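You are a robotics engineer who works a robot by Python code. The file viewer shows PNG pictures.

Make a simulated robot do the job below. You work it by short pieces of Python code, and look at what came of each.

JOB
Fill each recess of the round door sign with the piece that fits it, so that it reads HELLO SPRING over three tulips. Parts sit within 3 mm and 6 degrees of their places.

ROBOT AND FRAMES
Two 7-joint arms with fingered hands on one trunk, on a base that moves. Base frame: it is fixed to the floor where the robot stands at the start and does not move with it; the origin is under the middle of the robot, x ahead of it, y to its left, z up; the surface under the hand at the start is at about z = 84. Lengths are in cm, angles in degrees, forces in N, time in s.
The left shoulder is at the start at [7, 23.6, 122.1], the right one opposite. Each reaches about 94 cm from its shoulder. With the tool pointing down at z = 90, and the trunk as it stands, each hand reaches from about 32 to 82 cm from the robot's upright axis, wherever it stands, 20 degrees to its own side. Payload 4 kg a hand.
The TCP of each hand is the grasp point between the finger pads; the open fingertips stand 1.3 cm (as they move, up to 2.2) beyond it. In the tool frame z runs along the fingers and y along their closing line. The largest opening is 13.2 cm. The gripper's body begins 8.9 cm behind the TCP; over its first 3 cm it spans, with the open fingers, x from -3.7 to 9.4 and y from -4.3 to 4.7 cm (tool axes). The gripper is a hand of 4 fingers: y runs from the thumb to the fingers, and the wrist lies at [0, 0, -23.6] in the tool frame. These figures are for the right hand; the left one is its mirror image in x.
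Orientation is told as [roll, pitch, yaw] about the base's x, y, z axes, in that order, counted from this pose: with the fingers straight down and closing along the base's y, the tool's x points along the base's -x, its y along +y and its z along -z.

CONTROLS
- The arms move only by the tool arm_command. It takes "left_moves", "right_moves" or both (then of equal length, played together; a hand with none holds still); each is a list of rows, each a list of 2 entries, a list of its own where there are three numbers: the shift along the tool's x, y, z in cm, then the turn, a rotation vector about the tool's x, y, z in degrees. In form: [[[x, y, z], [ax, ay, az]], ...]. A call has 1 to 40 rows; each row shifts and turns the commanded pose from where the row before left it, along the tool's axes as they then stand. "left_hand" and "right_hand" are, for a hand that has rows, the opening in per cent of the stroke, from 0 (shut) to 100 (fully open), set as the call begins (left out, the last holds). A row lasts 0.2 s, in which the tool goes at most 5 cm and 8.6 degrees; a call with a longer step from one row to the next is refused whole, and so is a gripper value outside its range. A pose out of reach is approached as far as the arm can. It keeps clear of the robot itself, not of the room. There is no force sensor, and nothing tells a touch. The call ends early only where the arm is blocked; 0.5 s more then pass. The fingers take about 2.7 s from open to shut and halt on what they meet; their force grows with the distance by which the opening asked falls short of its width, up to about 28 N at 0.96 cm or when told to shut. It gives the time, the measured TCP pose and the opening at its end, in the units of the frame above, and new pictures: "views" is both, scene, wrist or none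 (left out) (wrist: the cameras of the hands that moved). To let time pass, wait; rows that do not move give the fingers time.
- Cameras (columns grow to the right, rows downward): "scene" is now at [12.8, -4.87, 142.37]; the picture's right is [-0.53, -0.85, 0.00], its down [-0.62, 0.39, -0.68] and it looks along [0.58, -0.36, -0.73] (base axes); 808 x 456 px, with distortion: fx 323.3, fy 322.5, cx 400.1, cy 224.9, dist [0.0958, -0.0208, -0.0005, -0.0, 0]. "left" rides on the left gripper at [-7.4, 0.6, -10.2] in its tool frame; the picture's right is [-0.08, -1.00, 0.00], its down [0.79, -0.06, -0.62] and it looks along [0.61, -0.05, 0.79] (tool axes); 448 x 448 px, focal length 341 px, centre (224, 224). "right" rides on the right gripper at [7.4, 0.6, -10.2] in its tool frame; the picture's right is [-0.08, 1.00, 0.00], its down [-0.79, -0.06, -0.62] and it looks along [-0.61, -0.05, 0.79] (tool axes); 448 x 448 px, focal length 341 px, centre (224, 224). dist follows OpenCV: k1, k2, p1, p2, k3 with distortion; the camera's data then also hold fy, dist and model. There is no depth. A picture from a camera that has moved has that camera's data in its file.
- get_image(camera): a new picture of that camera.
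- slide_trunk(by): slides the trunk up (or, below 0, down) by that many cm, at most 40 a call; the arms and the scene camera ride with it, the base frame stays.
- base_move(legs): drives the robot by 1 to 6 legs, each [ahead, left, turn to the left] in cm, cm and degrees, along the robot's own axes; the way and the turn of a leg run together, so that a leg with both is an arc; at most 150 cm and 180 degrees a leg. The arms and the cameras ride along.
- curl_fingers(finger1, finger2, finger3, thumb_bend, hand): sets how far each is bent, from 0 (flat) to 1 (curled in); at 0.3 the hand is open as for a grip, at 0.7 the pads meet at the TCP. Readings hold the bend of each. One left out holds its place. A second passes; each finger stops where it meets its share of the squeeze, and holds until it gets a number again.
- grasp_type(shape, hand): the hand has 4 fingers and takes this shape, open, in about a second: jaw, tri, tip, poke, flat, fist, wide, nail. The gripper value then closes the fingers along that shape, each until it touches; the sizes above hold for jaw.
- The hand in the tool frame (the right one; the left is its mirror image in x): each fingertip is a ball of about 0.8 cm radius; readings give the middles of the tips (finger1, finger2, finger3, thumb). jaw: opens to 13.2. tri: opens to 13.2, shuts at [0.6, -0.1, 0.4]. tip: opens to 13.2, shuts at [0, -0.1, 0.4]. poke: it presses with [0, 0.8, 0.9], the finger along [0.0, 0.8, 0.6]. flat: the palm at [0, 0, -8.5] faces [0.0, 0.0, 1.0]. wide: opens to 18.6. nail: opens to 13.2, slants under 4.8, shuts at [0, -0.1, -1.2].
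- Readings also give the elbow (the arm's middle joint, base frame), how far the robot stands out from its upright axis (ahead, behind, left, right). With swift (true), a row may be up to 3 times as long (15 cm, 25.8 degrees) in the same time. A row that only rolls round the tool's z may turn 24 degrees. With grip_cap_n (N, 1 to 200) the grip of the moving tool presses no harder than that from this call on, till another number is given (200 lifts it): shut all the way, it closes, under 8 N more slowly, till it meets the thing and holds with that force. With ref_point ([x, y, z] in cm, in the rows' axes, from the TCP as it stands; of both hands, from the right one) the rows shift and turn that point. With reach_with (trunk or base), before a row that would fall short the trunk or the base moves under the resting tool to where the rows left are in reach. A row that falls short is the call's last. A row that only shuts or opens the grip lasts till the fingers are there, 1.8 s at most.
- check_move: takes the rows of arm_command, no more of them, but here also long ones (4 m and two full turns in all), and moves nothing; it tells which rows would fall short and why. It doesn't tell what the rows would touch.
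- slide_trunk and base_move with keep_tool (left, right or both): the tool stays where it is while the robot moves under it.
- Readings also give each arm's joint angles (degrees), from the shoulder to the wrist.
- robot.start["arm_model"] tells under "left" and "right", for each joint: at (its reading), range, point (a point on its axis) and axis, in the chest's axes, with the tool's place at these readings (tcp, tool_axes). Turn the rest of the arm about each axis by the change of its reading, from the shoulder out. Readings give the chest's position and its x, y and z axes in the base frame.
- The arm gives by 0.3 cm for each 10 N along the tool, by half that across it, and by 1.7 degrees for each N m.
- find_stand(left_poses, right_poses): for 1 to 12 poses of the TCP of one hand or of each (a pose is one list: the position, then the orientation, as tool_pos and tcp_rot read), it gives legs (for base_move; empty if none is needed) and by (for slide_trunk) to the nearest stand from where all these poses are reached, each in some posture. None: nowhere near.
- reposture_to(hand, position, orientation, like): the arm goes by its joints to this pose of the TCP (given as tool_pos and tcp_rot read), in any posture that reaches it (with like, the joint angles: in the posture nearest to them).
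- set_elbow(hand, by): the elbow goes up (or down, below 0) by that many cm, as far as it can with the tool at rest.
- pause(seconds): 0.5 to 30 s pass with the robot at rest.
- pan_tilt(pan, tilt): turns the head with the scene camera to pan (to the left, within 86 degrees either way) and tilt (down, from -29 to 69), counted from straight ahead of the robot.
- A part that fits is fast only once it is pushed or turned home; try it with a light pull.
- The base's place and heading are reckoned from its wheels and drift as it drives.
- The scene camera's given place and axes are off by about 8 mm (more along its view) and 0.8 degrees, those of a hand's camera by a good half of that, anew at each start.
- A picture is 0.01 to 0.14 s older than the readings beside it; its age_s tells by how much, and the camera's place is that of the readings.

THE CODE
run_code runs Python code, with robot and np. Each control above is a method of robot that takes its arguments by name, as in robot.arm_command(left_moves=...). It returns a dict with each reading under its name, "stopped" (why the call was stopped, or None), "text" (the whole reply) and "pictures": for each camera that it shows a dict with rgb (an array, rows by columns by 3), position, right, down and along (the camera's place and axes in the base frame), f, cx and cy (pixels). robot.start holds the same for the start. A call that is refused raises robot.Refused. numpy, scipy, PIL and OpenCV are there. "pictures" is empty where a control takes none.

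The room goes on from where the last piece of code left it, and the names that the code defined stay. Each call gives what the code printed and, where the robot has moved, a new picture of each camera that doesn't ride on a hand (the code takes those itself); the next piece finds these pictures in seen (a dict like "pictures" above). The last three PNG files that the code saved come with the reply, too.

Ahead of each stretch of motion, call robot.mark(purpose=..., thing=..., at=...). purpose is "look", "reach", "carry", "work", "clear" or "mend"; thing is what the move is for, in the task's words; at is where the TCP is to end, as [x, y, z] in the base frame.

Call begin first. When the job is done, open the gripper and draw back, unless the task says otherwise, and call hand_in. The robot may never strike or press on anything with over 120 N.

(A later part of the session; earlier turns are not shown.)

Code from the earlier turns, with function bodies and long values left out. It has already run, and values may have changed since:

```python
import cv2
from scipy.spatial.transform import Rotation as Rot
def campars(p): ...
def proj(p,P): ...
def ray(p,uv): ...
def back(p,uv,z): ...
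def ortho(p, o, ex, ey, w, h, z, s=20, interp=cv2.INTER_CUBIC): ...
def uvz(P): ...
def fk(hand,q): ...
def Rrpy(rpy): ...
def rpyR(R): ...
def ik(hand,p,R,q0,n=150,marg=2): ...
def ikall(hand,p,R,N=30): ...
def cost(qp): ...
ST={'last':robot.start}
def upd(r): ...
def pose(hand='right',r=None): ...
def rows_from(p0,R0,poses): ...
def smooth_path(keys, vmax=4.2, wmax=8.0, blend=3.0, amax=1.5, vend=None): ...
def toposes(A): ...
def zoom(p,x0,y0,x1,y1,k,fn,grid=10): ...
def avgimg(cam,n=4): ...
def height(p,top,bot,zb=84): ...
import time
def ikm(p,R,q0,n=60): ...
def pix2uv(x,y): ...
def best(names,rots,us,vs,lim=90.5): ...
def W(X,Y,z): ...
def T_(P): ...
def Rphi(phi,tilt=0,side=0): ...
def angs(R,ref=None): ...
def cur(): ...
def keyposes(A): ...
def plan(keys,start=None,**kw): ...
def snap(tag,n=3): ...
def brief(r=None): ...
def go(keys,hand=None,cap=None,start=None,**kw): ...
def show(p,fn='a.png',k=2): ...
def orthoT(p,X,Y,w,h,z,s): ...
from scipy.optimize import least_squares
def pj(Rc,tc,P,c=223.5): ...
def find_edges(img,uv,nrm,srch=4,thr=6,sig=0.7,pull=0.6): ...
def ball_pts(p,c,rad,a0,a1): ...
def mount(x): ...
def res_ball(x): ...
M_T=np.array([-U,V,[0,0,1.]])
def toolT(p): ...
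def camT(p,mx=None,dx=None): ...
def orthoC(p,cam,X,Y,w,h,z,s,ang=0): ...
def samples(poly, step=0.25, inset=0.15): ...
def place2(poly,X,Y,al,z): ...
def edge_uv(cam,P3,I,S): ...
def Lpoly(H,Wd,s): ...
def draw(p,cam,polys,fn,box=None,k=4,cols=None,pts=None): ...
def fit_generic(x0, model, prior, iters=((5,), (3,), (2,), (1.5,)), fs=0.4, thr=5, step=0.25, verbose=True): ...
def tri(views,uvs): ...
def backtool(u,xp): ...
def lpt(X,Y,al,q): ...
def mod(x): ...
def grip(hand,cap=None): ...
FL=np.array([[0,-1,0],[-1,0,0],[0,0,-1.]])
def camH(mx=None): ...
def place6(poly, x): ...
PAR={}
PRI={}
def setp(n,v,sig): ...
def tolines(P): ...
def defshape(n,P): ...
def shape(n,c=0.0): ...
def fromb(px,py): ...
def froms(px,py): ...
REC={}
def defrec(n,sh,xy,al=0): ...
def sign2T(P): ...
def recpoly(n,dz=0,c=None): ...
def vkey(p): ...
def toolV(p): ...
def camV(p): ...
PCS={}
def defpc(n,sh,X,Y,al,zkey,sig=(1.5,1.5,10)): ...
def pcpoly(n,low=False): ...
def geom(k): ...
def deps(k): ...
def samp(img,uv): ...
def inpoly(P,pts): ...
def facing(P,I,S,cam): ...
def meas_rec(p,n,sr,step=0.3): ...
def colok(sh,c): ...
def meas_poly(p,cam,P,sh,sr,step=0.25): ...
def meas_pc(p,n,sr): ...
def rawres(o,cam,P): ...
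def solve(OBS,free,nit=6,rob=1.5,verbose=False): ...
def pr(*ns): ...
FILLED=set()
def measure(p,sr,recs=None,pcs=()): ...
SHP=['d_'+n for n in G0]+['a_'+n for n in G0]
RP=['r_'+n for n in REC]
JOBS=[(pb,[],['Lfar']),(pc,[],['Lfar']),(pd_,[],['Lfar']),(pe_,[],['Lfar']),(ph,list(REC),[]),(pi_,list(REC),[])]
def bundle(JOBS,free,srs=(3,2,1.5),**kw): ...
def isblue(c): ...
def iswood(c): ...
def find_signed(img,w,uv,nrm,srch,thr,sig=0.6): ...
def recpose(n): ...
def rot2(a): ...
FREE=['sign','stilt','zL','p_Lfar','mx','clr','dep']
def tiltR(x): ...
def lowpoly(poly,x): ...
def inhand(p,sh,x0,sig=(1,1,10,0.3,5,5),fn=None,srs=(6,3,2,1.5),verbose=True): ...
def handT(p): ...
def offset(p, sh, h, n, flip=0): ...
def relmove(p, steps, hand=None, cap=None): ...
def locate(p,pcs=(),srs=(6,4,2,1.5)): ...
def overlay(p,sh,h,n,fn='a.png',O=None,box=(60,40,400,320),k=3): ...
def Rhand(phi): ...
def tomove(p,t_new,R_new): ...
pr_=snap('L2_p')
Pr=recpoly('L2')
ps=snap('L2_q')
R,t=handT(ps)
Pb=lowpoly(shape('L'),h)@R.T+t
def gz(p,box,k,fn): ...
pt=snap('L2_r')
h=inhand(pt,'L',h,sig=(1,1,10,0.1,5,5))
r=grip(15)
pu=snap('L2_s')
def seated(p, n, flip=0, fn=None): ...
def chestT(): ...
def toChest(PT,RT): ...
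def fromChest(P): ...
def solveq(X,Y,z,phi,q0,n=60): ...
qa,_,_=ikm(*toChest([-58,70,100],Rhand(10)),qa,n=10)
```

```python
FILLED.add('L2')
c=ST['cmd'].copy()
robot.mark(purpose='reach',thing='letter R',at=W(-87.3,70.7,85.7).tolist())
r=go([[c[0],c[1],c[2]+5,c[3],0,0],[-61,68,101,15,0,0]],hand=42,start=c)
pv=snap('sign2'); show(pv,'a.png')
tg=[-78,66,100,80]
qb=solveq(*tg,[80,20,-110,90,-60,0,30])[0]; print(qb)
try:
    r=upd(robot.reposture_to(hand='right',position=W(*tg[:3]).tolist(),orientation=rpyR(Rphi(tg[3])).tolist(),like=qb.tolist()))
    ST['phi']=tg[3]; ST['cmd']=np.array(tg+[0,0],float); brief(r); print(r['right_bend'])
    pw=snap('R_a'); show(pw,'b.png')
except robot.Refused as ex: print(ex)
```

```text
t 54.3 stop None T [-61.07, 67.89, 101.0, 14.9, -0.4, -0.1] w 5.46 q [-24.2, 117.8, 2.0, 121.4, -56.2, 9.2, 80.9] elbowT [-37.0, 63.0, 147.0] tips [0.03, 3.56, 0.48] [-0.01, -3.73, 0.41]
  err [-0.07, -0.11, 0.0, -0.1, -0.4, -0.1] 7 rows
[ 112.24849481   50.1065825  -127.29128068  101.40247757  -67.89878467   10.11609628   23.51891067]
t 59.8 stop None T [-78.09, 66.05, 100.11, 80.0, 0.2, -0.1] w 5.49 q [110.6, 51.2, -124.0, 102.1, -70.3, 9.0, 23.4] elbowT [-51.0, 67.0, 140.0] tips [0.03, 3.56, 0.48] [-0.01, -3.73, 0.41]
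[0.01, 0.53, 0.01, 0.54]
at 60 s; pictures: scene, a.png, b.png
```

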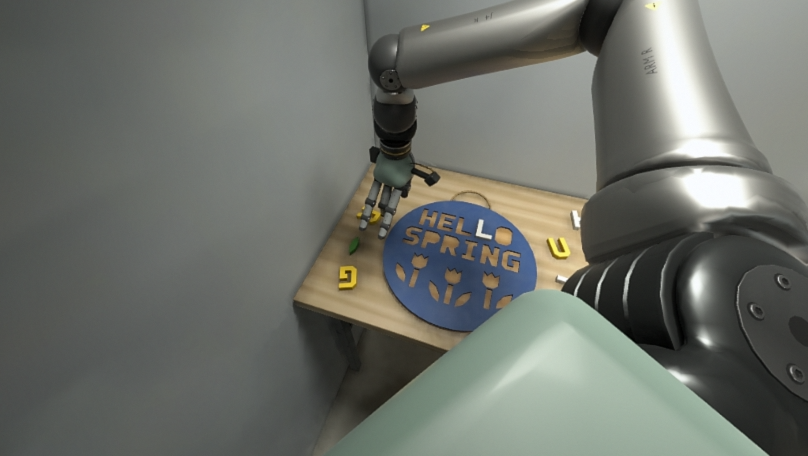

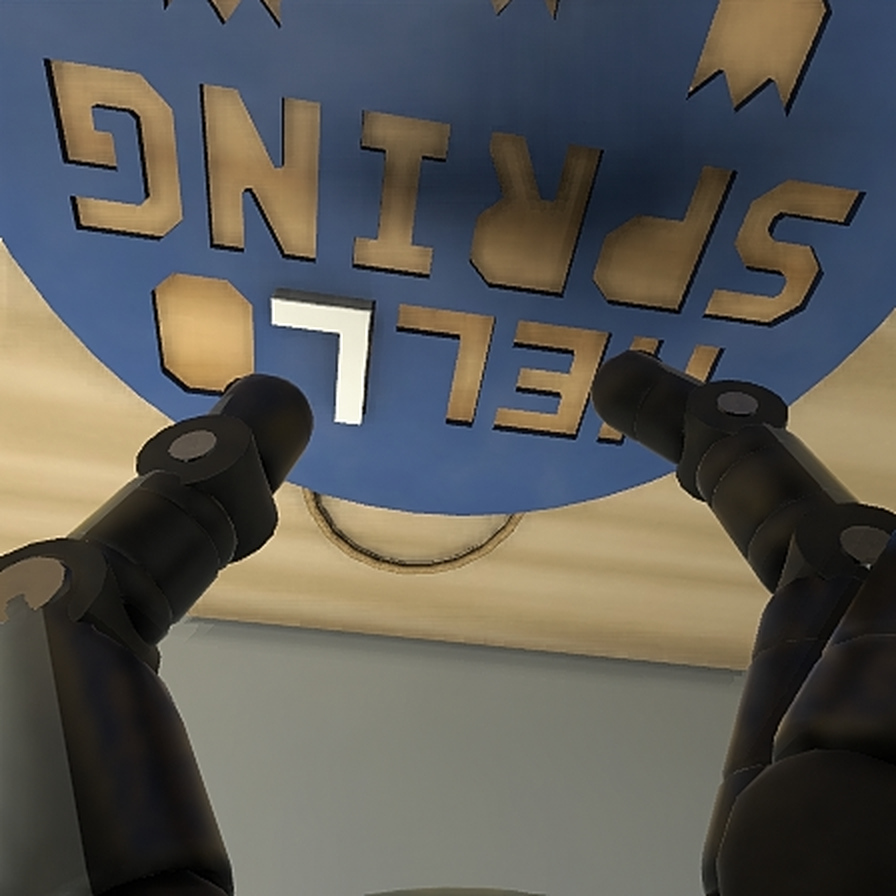

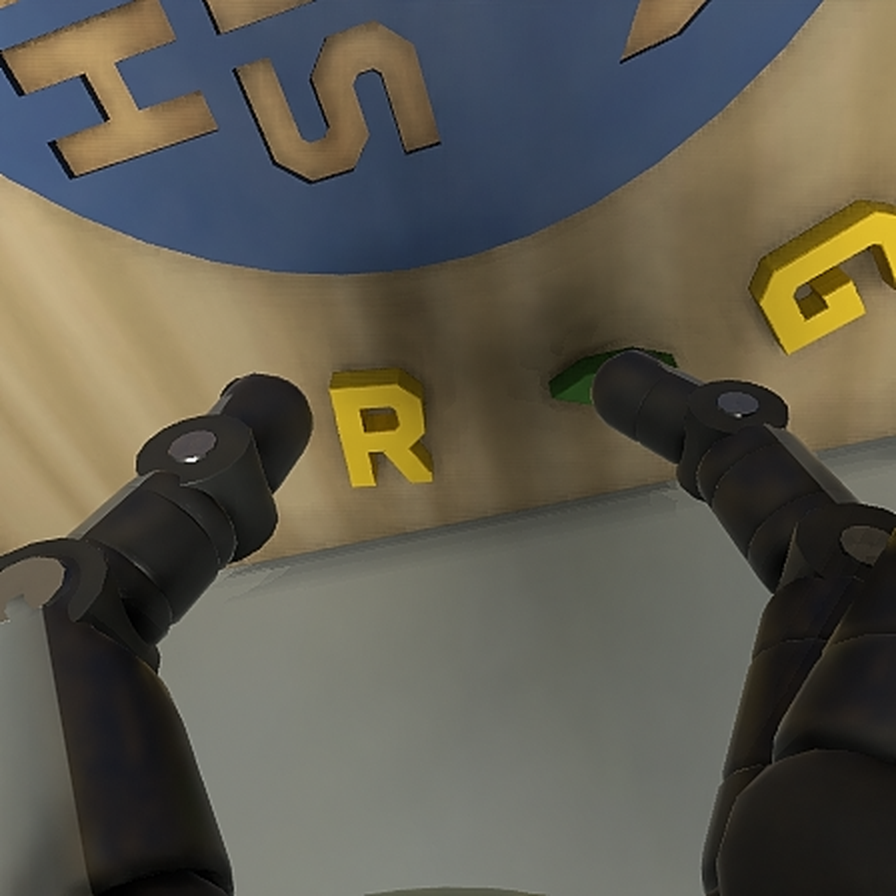

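```python
def findpc(p,sh,X,Y,al,z,dr=2.0,da=25,cam=None,s=10):
    vkey(p); cam=cam or camV(p); w=2*dr+8
    im=orthoC(p,cam,X,Y,w,w,z,s).astype(np.float32); mk=colok(sh,im.reshape(-1,3)).reshape(im.shape[:2]).astype(np.float32)
    br=im.sum(2); 
    if mk.sum()>0: mk=mk*np.clip(br/np.percentile(br[mk>0],70),0,1)**2
    best=None
    for a in np.arange(al-da,al+da+.1,2):
        P=place2(shape(sh),0,0,a,0)[:,:2]; t=np.zeros((8*s,8*s),np.float32)
        cv2.fillPoly(t,[np.round(np.c_[4*s+P[:,0]*s-.5,4*s-P[:,1]*s-.5]*16).astype(np.int32)],1,cv2.LINE_8,4)
        t2=t-0.8*(cv2.dilate(t,np.ones((7,7)))-t)
        R=cv2.matchTemplate(mk,t2,cv2.TM_CCORR); _,mx,_,loc=cv2.minMaxLoc(R); mx/=t.sum()
        if best is None or mx>best[0]: best=(mx,X+(loc[0]+4*s-im.shape[1]/2)/s,Y-(loc[1]+4*s-im.shape[0]/2)/s,a)
    return best
setp('zT',[85.35],0.3)
bundle([(pv,None,[]),(pw,None,[])],[],srs=(6,4,2)); pr(pv['key'],pw['key'])
b=findpc(pw,'R',-88.2,70.7,-97,85.35); print(b); defpc('R','R',*b[1:],'zT')
b=findpc(pw,'G',-85.7,51.3,-158,85.35); print(b); defpc('G','G',*b[1:],'zT')
noL=[n for n in REC if n!='L2']
JOBS+=[(pv,noL,[]),(pw,noL,['R','G']),(pu,noL,[])]
FREE+=['zT','p_R','p_G']
t0=time.time(); O=bundle(JOBS,FREE+SHP+RP,srs=(3,2,1.5)); print(time.time()-t0)
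pr('sign','stilt','mx','clr','dep','zT','p_R','p_G','d_R',pv['key'],pw['key'])
draw(pw,camV(pw),[pcpoly('R'),pcpoly('G'),pcpoly('R',True),recpoly('S'),recpoly('H'),recpoly('F1')],'a.png',box=[0,0,448,260],k=3,pts=np.concatenate([o['m'] for o in O if o['p'] is pw]))
```

```text
n 800 med 0.07 in.7 1.0
   v_sign2 [ 0.013  0.031 -0.07  -0.001 -0.037  0.037] +- [0.019 0.018 0.009 0.062 0.055 0.025]
   v_R_a [ 0.104 -0.137 -0.045 -0.029 -0.063  0.014] +- [0.031 0.027 0.031 0.105 0.117 0.063]
(np.float32(0.76164657), -88.4, 71.8, np.float64(-98.0))
(np.float32(0.67149305), -85.5, 51.9, np.float64(-155.0))
  n 2859 med 0.06 in.7 0.99
5.3125550746917725
   sign [-61.851  66.109   1.454  85.406] +- [0.089 0.096 0.174 0.084]
   stilt [-0.045  0.033] +- [0.141 0.136]
   mx [ 0.367 -0.002 -0.343  0.319  0.15  -0.279] +- [0.046 0.042 0.054 0.109 0.131 0.139]
   clr [0.074] +- [0.004]
   dep [0.475] +- [0.007]
   zT [85.317] +- [0.137]
   p_R [-88.435  71.866 -99.55 ] +- [0.144 0.134 0.467]
   p_G [ -85.69    51.971 -157.053] +- [0.112 0.111 0.585]
   d_R [ 0.006 -0.021  0.012 -0.081  0.008 -0.011 -0.005  0.011 -0.005 -0.004 -0.01   0.008] +- [0.104 0.095 0.106 0.095 0.104 0.099 0.096 0.106 0.095 0.093 0.103 0.095]
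   v_sign2 [-0.009  0.043 -0.049  0.015 -0.017  0.014] +- [0.041 0.04  0.037 0.09  0.082 0.062]
   v_R_a [ 0.055 -0.051 -0.019  0.006 -0.021 -0.003] +- [0.058 0.063 0.052 0.116 0.12  0.094]
at 60 s; pictures: a.png
```

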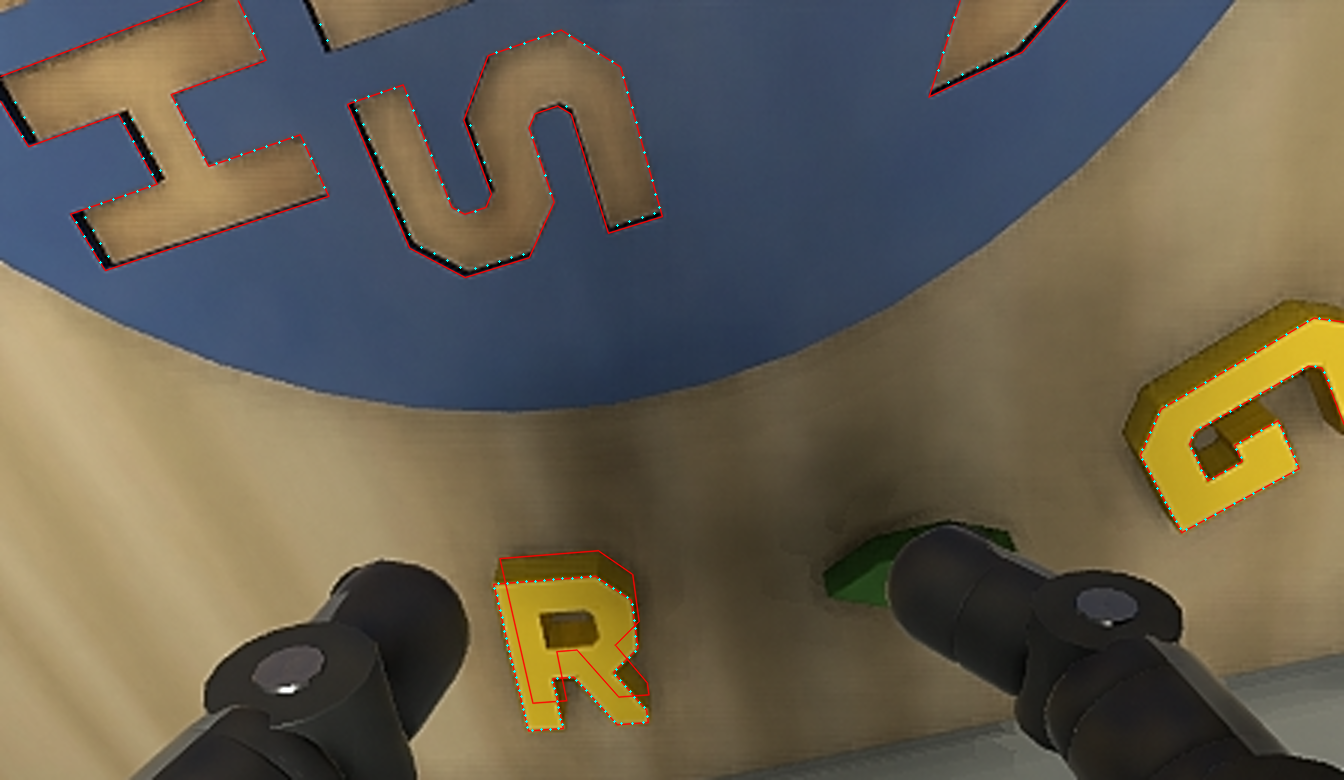

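```python
GZ=0.33; PX=0.07
def gripkey(n,gq,dphi):
    X,Y,al=PAR['p_'+n]; phi=al+dphi; g=np.array([X,Y])+rot2(al)@np.array(gq,float)-rot2(phi)@[PX,0]
    return np.array([g[0],g[1],PAR[PCS[n][1]][0]+GZ,phi,0,0])
def h_expected(gq,dphi):
    o=rot2(-dphi)@-np.array(gq,float)+[PX,0]; return np.array([o[0],o[1],-dphi,-GZ,0,0])
def up(k,dz): k=np.array(k,float).copy(); k[2]+=dz; return k
def flat_inhand(p,n,h0,fn=None):
    # the piece lies on the table: its pose in the hand frame, tilt held near 0
    return inhand(p,PCS[n][0],h0,sig=(1,1,10,0.4,0.5,0.5),fn=fn,srs=(10,6,3,2,1.5))
k=gripkey('R',(0,0.8),180); print(k)
r=go([up(k,4),k],start=ST['cmd'],blend=3)
px=snap('R_b'); he=h_expected((0,0.8),180); print(he); h=flat_inhand(px,'R',he,'b.png'); show(px)
```

```text
[-87.65748768  71.66375201  85.64730071  80.44996712   0.           0.        ]
t 62.1 stop None T [-87.72, 71.7, 85.7, 80.5, -0.1, 0.0] w 5.49 q [88.4, 30.1, -125.2, 61.2, -56.6, 15.2, 10.7] elbowT [-64.0, 63.0, 131.0] tips [0.03, 3.56, 0.48] [-0.01, -3.73, 0.41]
  err [-0.06, 0.04, 0.05, 0.05, -0.1, 0.0] 8 rows
[   0.07    0.8  -180.     -0.33    0.      0.  ]
  inhand [   0.11    0.67 -180.19   -0.27    0.13    0.11] +- [0.01 0.02 0.18 0.02 0.28 0.36] n 114 31 med 0.21 low 0.11
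at 62 s; pictures: scene, b.png, a.png
```

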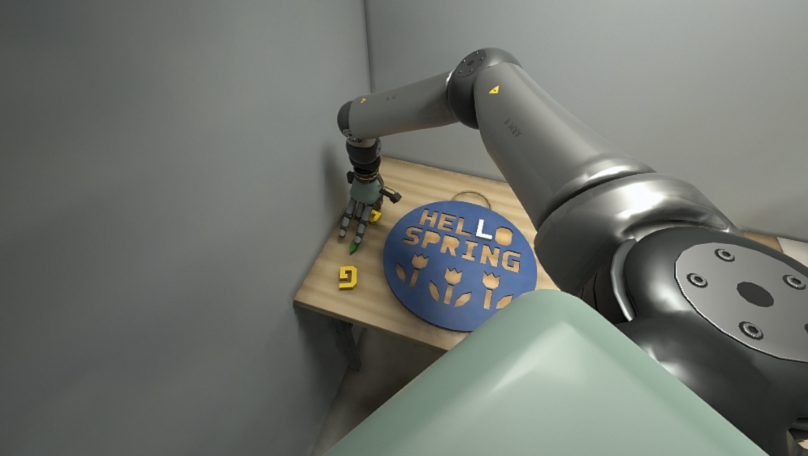

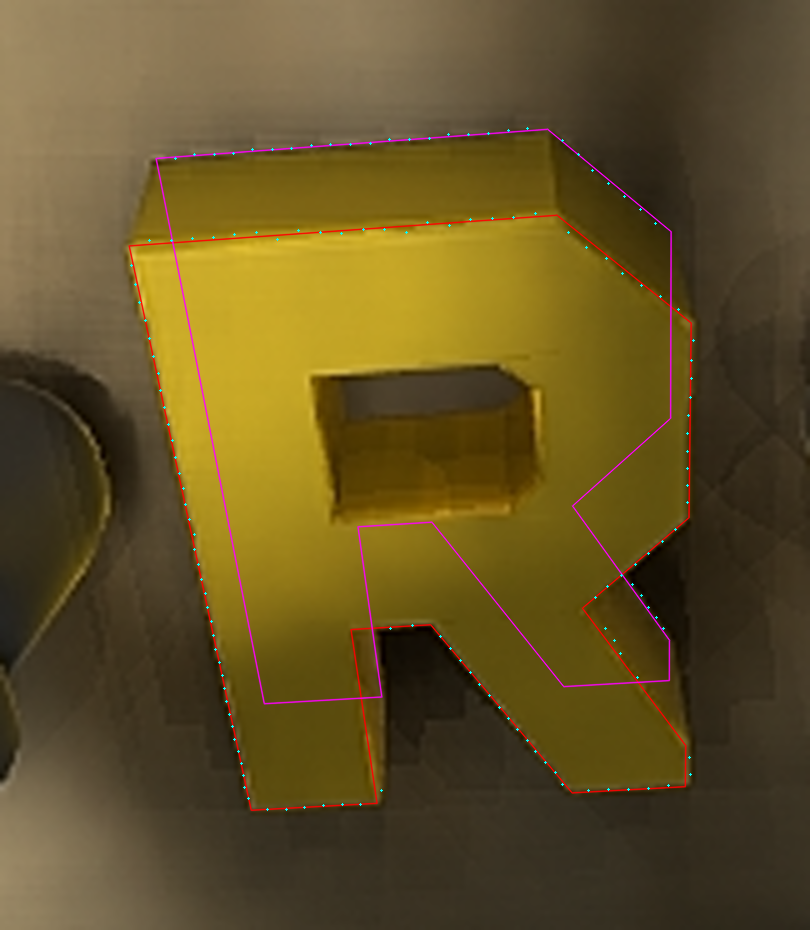

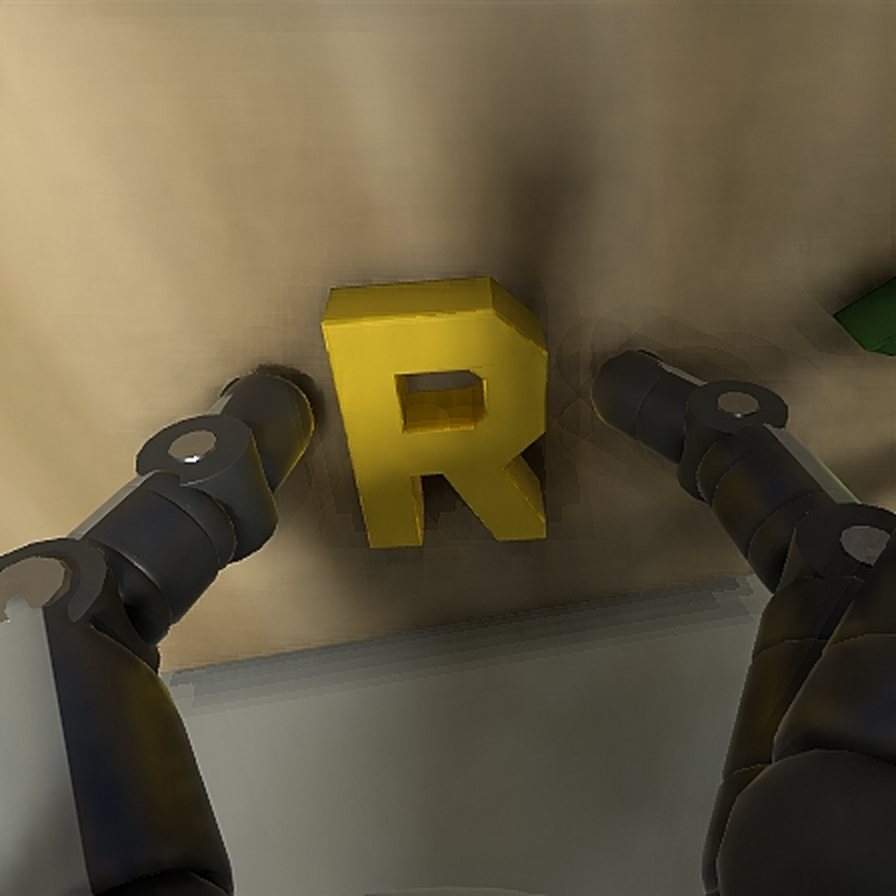

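```python
def bend(w): return 0.7-0.4*w/13.2
def pinch(w):
    r=upd(robot.curl_fingers(hand='right',finger1=0,finger3=0,finger2=bend(w),thumb_bend=bend(w)))
    t=np.array(r['right_fingertips']); print('pinch t',r['time_s'],r['right_bend'],'gap',round(t[1,1]-t[3,1]-1.76,2),t[1],t[3]); return r
r=pinch(3.96-0.7)
py=snap('R_c'); hR=inhand(py,'R',h,sig=(1,1,10,0.1,2,2),fn='b.png'); show(py)
```

```text
pinch t 63.3 [0.0, 0.59, 0.0, 0.6] gap 3.48 [-0.03  2.67  0.61] [ 0.   -2.57  0.24]
  inhand [  -0.14    0.68 -180.48   -0.21    0.11   -1.22] +- [0.01 0.02 0.18 0.02 0.34 0.53] n 111 30 med 0.2 low 0.01
at 63 s; pictures: scene, b.png, a.png
```

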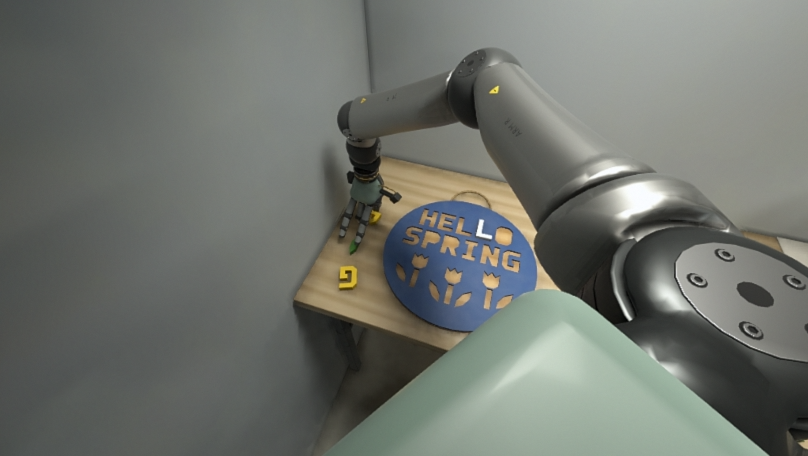

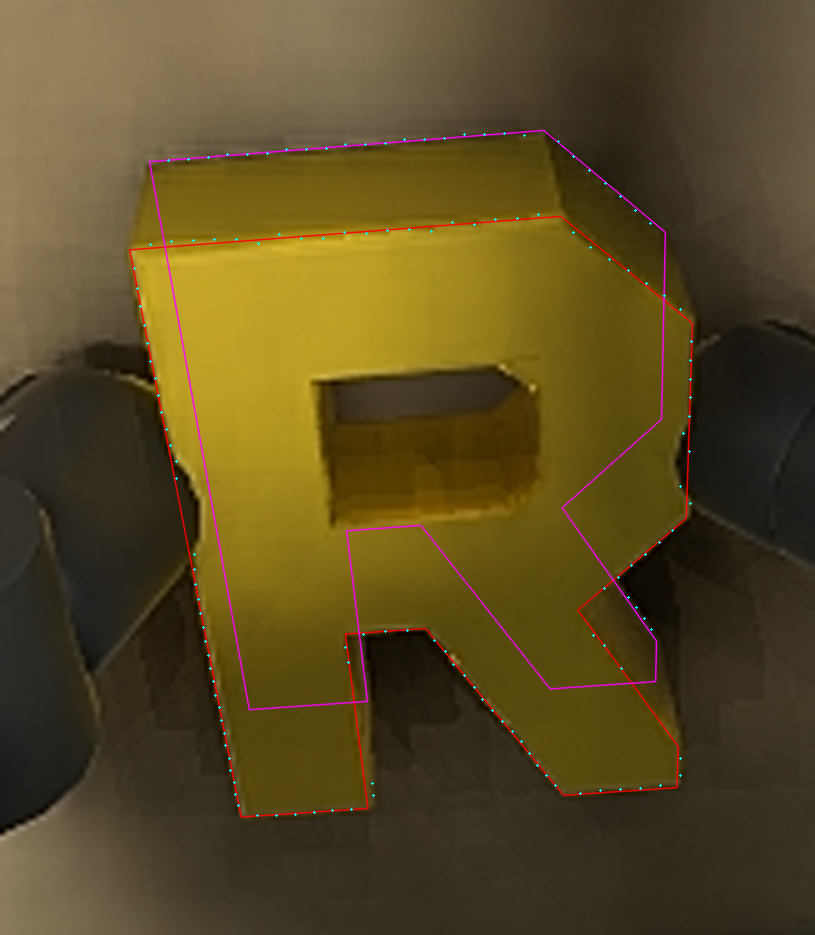

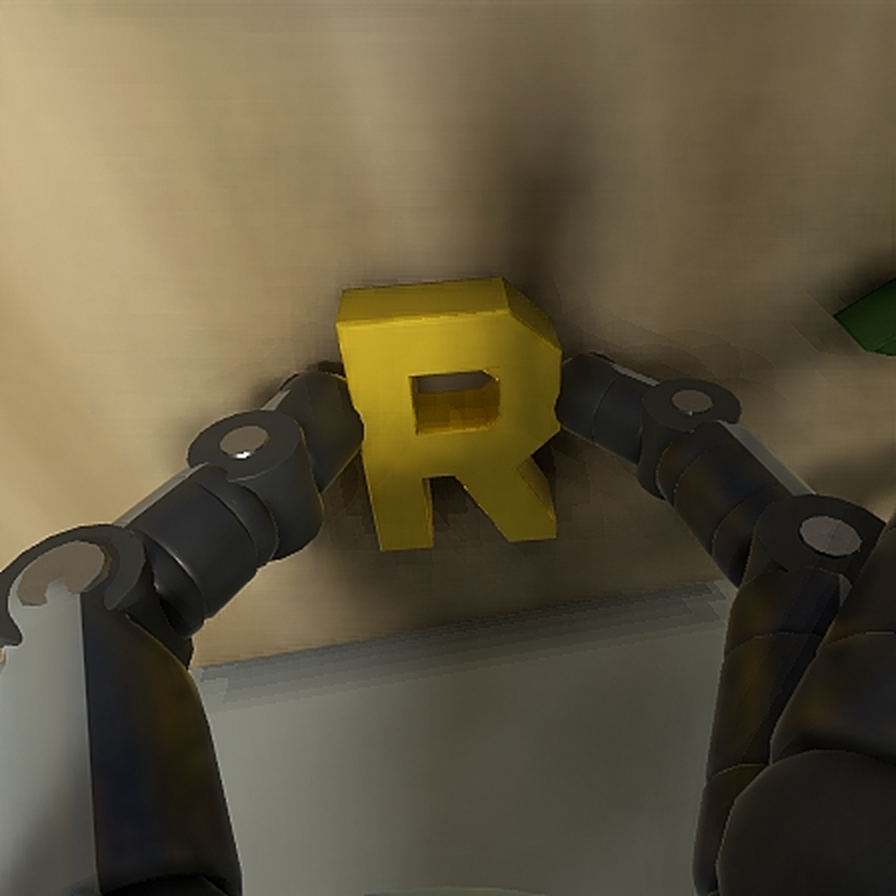

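```python
def placekey(n,h,phi_hint,dz,sym=360):
    P,al=recpose(n); phi=al-h[2]; k=np.round((phi_hint-phi)/sym); phi+=k*sym; flip=(k*sym)%360
    cb=np.array([h[0],h[1],h[3]])-tiltR(h).apply([0,0,PAR['thick'][0]])
    xy=P[:2]-rot2(phi)@cb[:2]; return np.array([xy[0],xy[1],P[2]+dz-cb[2],phi,0,0]),flip
def check(tag,n,h,flip=0,fn='a.png',sig=(1,1,10,0.08,3,3),srs=(8,5,3,2,1.5)):
    p=snap(tag); O=locate(p); h=inhand(p,REC[n],h,sig=sig,srs=srs); d,e,cb=offset(p,REC[n],h,n,flip)
    print('  OFFSET',d.round(3),'rot',e.round(2),'tcp over sign',round(handT(p)[1][2]-PAR['sign'][3],2),'idle',ST['last']['right_bend'][0:3:2])
    overlay(p,REC[n],h,n,fn=fn,O=O,k=3,box=(30,40,420,340)); return p,h,d,e,cb
k,flip=placekey('R',hR,180,0.5); print(k,flip)
robot.mark(purpose='carry',thing='letter R',at=W(*k[:3]).tolist())
c=ST['cmd'].copy(); k1=up(c,6); k2=up(k,4)
r=go([k1,k2,k],start=c,blend=4,amax=1.1)
p1,hR,d,e,cb=check('R_d','R',hR,flip)
```

```text
[-64.61879284  69.85176313  87.53958637 181.93630313   0.           0.        ] 0.0
t 68.1 stop None T [-64.7, 69.88, 87.51, 181.9, 0.0, -0.0] w 11.6 q [92.9, 70.5, -122.2, 103.0, -61.0, -5.5, -96.0] elbowT [-40.0, 67.0, 133.0] tips [-0.03, 2.67, 0.61] [0.0, -2.57, 0.24]
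  err [-0.08, 0.03, -0.03, -0.04, 0.0, -0.0] 19 rows
  n 601 med 0.11 in.7 0.96
   v_R_d [-0.01  -0.094  0.009 -0.117  0.102 -0.009] +- [0.004 0.003 0.005 0.027 0.037 0.018]
  inhand [  -0.16    0.67 -180.22   -0.21   -0.28   -1.89] +- [0.01 0.02 0.19 0.03 0.41 0.54] n 88 30 med 0.19 low -0.06
  OFFSET [-0.012 -0.067  0.495] rot [0.1  1.97 0.11] tcp over sign 2.12 idle [0.0, 0.0]
at 68 s; pictures: scene, a.png
```

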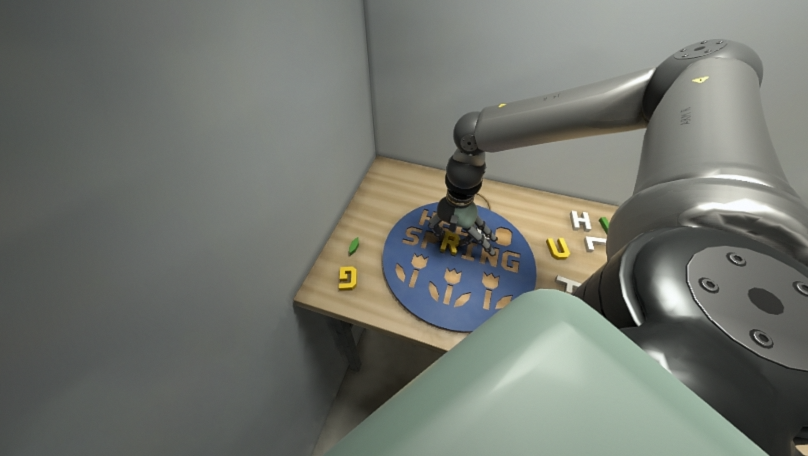

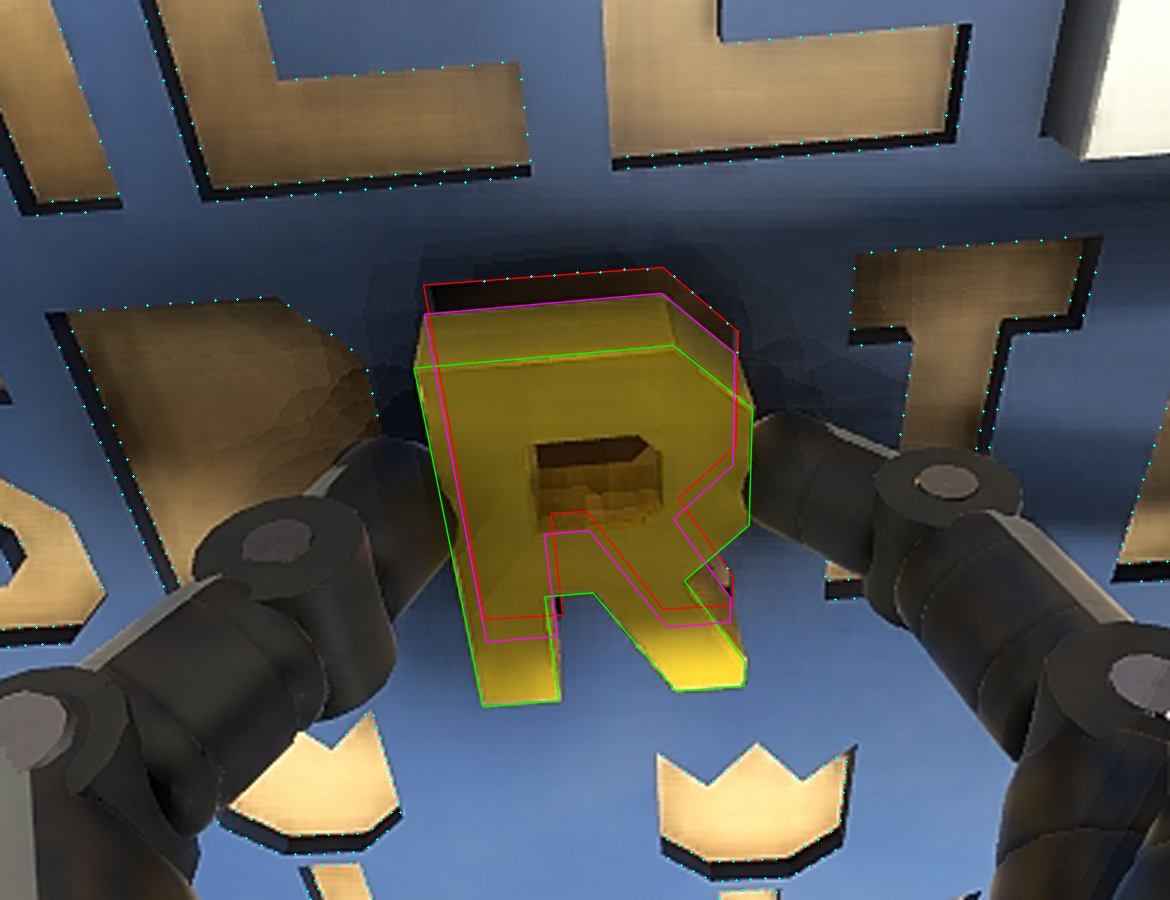

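```python
JOBS+=[(p1,noL,[]),(px,[],['R'])]
bundle([(px,[],['R'])],[],srs=(6,4))
O=bundle(JOBS,FREE+SHP+RP,srs=(2,1.5)); pr('sign','stilt','mx','clr','dep','zT')
hR=inhand(p1,'R',hR,sig=(1,1,10,0.08,3,3)); d,e,cb=offset(p1,'R',hR,'R'); print(d,e)
def insert(p,d,e,cb,zt=1.45,level=False):
    dz=PAR['sign'][3]+zt-handT(p)[1][2]; rot=[-e[0]*level,-e[1]*level,-e[2] if abs(e[2])>0.15 else 0]
    z1=-max(0,d[2]-0.2)
    return relmove(p,[([-d[0],-d[1],z1*0.6],rot,cb),([-d[0],-d[1],(z1+dz)/2],rot,cb),([-d[0],-d[1],dz],rot,cb)])
insert(p1,d,e,cb)
p2,h,d,e,cb=check('R_e','R',hR)
```

```text
n 74 med 0.29 in.7 0.77
  n 3558 med 0.06 in.7 0.99
   sign [-61.862  66.157   1.367  85.382] +- [0.081 0.084 0.14  0.07 ]
   stilt [-0.005  0.002] +- [0.086 0.084]
   mx [ 0.361  0.016 -0.324  0.366  0.225 -0.321] +- [0.034 0.032 0.049 0.076 0.099 0.112]
   clr [0.074] +- [0.004]
   dep [0.476] +- [0.005]
   zT [85.322] +- [0.089]
  inhand [  -0.17    0.69 -180.33   -0.23   -0.25   -2.07] +- [0.01 0.02 0.19 0.03 0.41 0.53] n 89 30 med 0.21 low -0.06
[-0.01517997 -0.0683468   0.48992634] [0.16544399 2.0911032  0.07858353]
t 69.2 stop None T [-64.6, 70.04, 87.02, 181.9, 0.1, -0.1] w 11.74 q [92.1, 70.0, -122.3, 102.1, -60.2, -5.5, -96.4] elbowT [-41.0, 67.0, 133.0] tips [-0.01, 2.72, 0.56] [0.08, -2.68, 0.32]
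  err [0.0, 0.12, 0.17, -0.04, 0.1, -0.1]
  n 602 med 0.07 in.7 0.99
   v_R_e [ 0.036 -0.003 -0.042 -0.058  0.032 -0.027] +- [0.003 0.003 0.004 0.023 0.033 0.016]
  inhand [  -0.11    0.72 -180.32   -0.26   -0.02   -1.45] +- [0.01 0.02 0.19 0.03 0.37 0.52] n 111 30 med 0.31 low -0.17
  OFFSET [-0.045  0.041 -0.112] rot [0.01 1.39 0.1 ] tcp over sign 1.57 idle [0.0, 0.0]
at 69 s; pictures: scene, a.png
```

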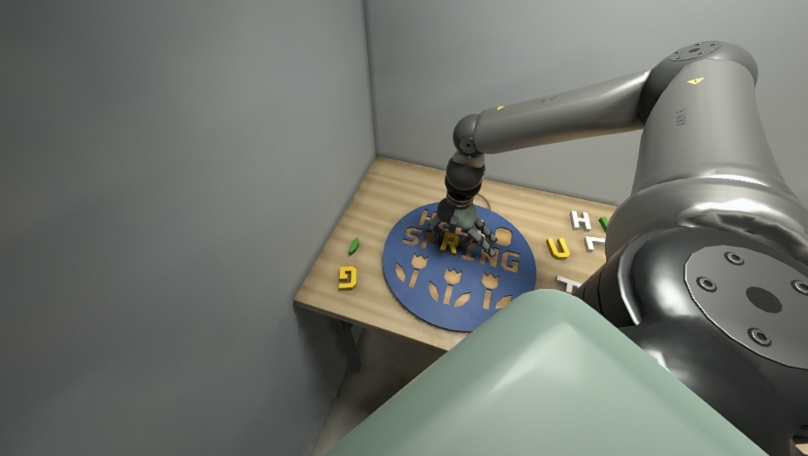

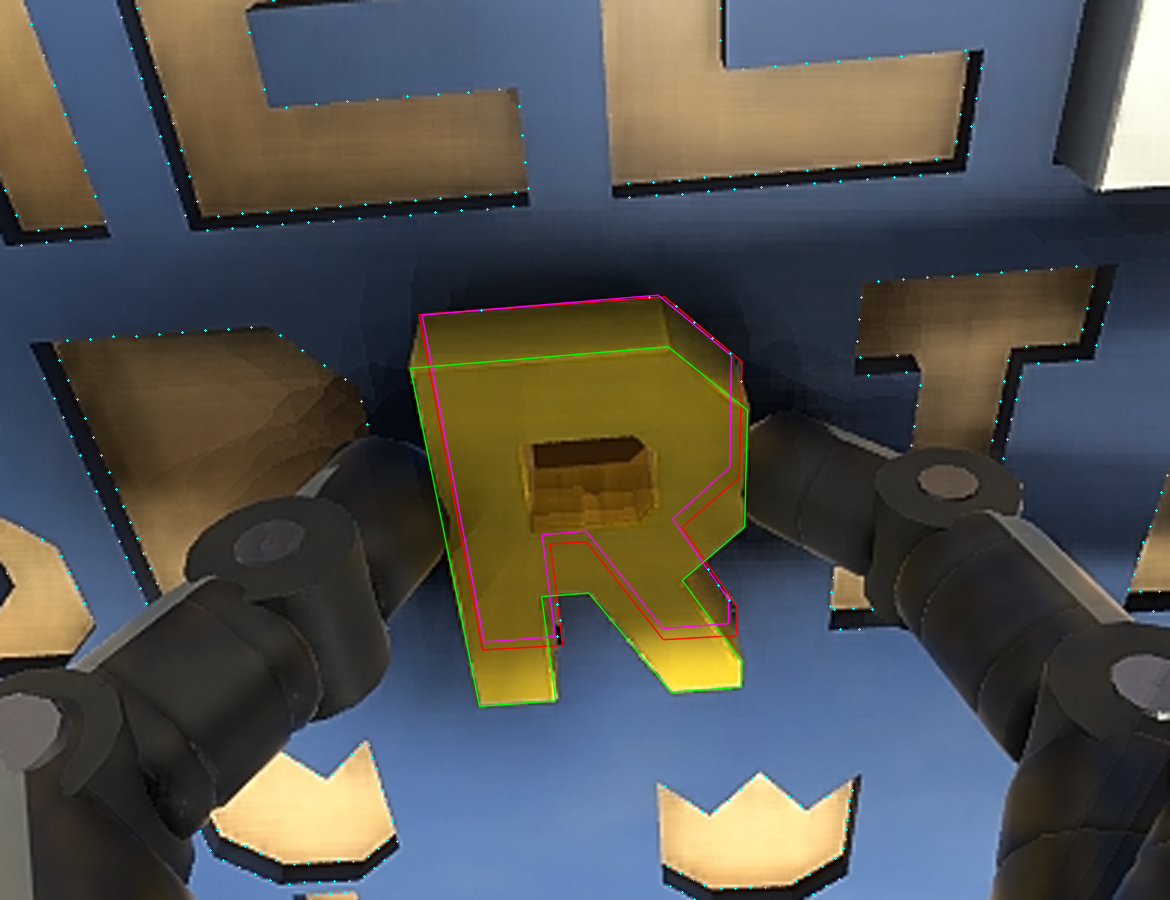

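```python
robot.mark(purpose='clear',thing='letter R',at=W(*ST['cmd'][:3]).tolist())
r=pinch(3.96+0.6)
p3=snap('R_f'); O=locate(p3); print(handT(p3)[1]-handT(p2)[1]); seated(p3,'R',fn='b.png'); show(p3)
```

```text
pinch t 70.5 [0.0, 0.55, 0.0, 0.55] gap 4.69 [0.02 3.08 0.68] [-0.05 -3.37  0.29]
  n 613 med 0.07 in.7 1.0
   v_R_f [ 0.063 -0.005  0.045 -0.086  0.075  0.011] +- [0.004 0.003 0.004 0.023 0.032 0.017]
[ 0.18022392 -0.00743173  0.11101329]
  seated R dX,dY,dal,dz,rx,ry [-0.06  0.09  0.05  0.08 -0.14 -0.06] +- [0.01 0.02 0.18 0.03 0.32 0.54] n 125 of 133 med 0.16
at 70 s; pictures: scene, b.png, a.png
```

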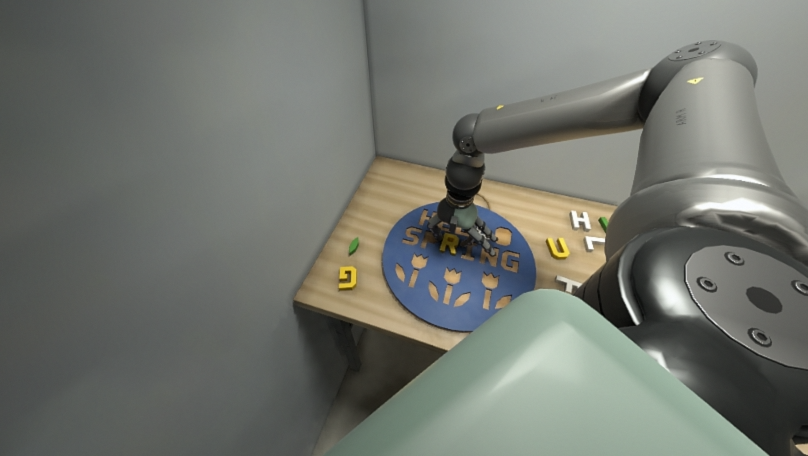

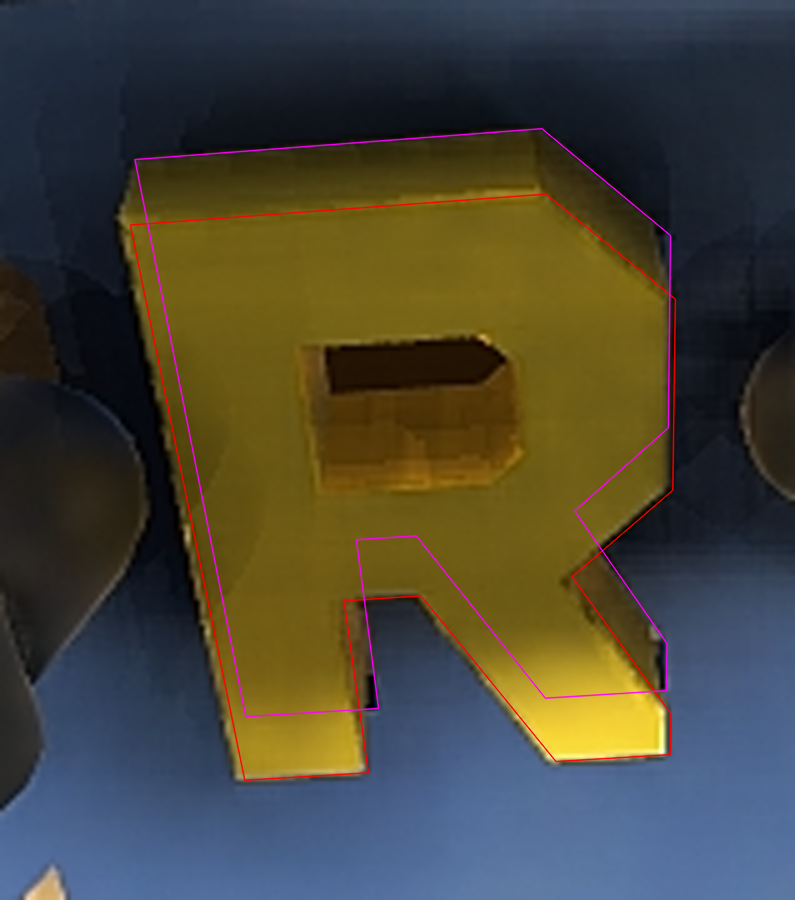

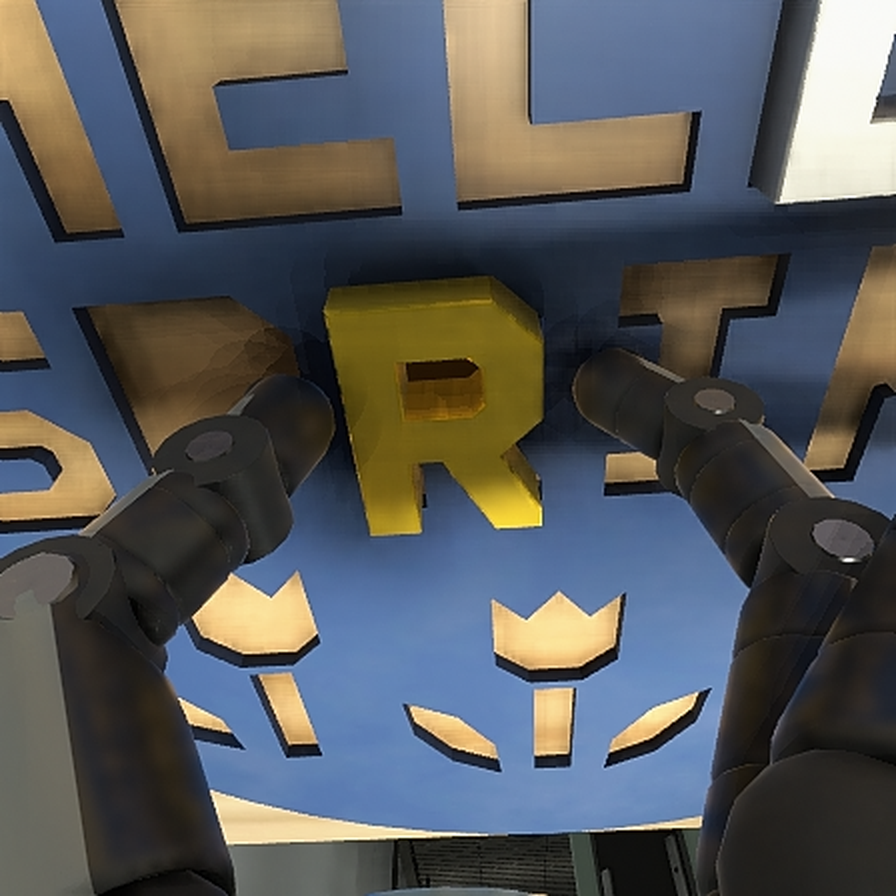

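```python
FILLED.add('R')
SIDE=-3.0; GZ=0.36; PX=0.03
def gripkey(n,gq,dphi):
    X,Y,al=PAR['p_'+n]; phi=al+dphi; g=np.array([X,Y])+rot2(al)@np.array(gq,float)-rot2(phi)@[PX,0]
    return np.array([g[0],g[1],PAR[PCS[n][1]][0]+GZ,phi,0,SIDE])
def h_expected(gq,dphi):
    o=rot2(-dphi)@-np.array(gq,float)+[PX,0]; return np.array([o[0],o[1],-dphi,-GZ-np.radians(SIDE)*o[0],0,SIDE])
def placekey(n,h,phi_hint,dz,sym=360):
    P,al=recpose(n); k=np.round((phi_hint-(al-h[2]))/sym); flip=(k*sym)%360
    hc=np.array(h,float); hc[4:]=np.clip(hc[4:],-6,6)
    Rp=tiltR(hc).as_matrix()@Rot.from_euler('z',h[2],degrees=True).as_matrix()
    Rh=Rot.from_euler('z',al+flip,degrees=True).as_matrix()@Rp.T
    cb=np.array([h[0],h[1],h[3]])-tiltR(h).apply([0,0,PAR['thick'][0]])
    t=P+[0,0,dz]-Rh@cb
    return np.r_[t,angs(M_T.T@Rh@FL.T,al-h[2]+k*sym)],flip
def reach(n,gq,dphi,w,tag,lift=4.5,via=(),hup=4.5):
    k=gripkey(n,gq,dphi); c=ST['cmd'].copy()
    robot.mark(purpose='reach',thing=NAME(n),at=W(*k[:3]).tolist())
    keys=([up(c,lift)] if lift else [])+list(via)+[up(k,hup),k]
    rows,A=plan(keys,start=c,blend=3.5,amax=1.4); t=robot.check_move(right_moves=rows)['text']
    if 'every row' not in t: print(t); return None,None
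    go(keys,hand=w/13.2*100,start=c,blend=3.5,amax=1.4)
    p=snap(tag); he=h_expected(gq,dphi); h=flat_inhand(p,n,he,'b.png'); print('  vs expected',(h-he).round(2)); show(p); return p,h
def NAME(n): return {'tu':'tulip','st':'tulip stem','lf':'tulip leaf'}.get(n[:2],'letter '+n[0])
PAR['p_G'][2]=PAR['p_G'][2]%360; PRI['p_G'][0][2]=PAR['p_G'][2]
p,h=reach('G',(0,-0.55),0,5.4,'G_a')
```

```text
t 74.0 stop None T [-85.91, 52.58, 85.62, 203.1, -0.2, -3.0] w 5.49 q [88.2, 28.5, -118.0, 93.4, -64.1, -2.7, -83.4] elbowT [-65.0, 62.0, 131.0] tips [-0.02, 3.46, 0.53] [0.01, -3.62, 0.27]
  err [-0.02, 0.01, -0.06, 0.22, -0.2, -0.0] 12 rows
  inhand [ 0.05  0.6  -0.31 -0.28 -0.25 -2.98] +- [0.01 0.01 0.2  0.02 0.22 0.34] n 146 42 med 0.2 low 0.09
  vs expected [ 0.02  0.05 -0.31  0.08 -0.25  0.02]
at 74 s; pictures: scene, b.png, a.png
```

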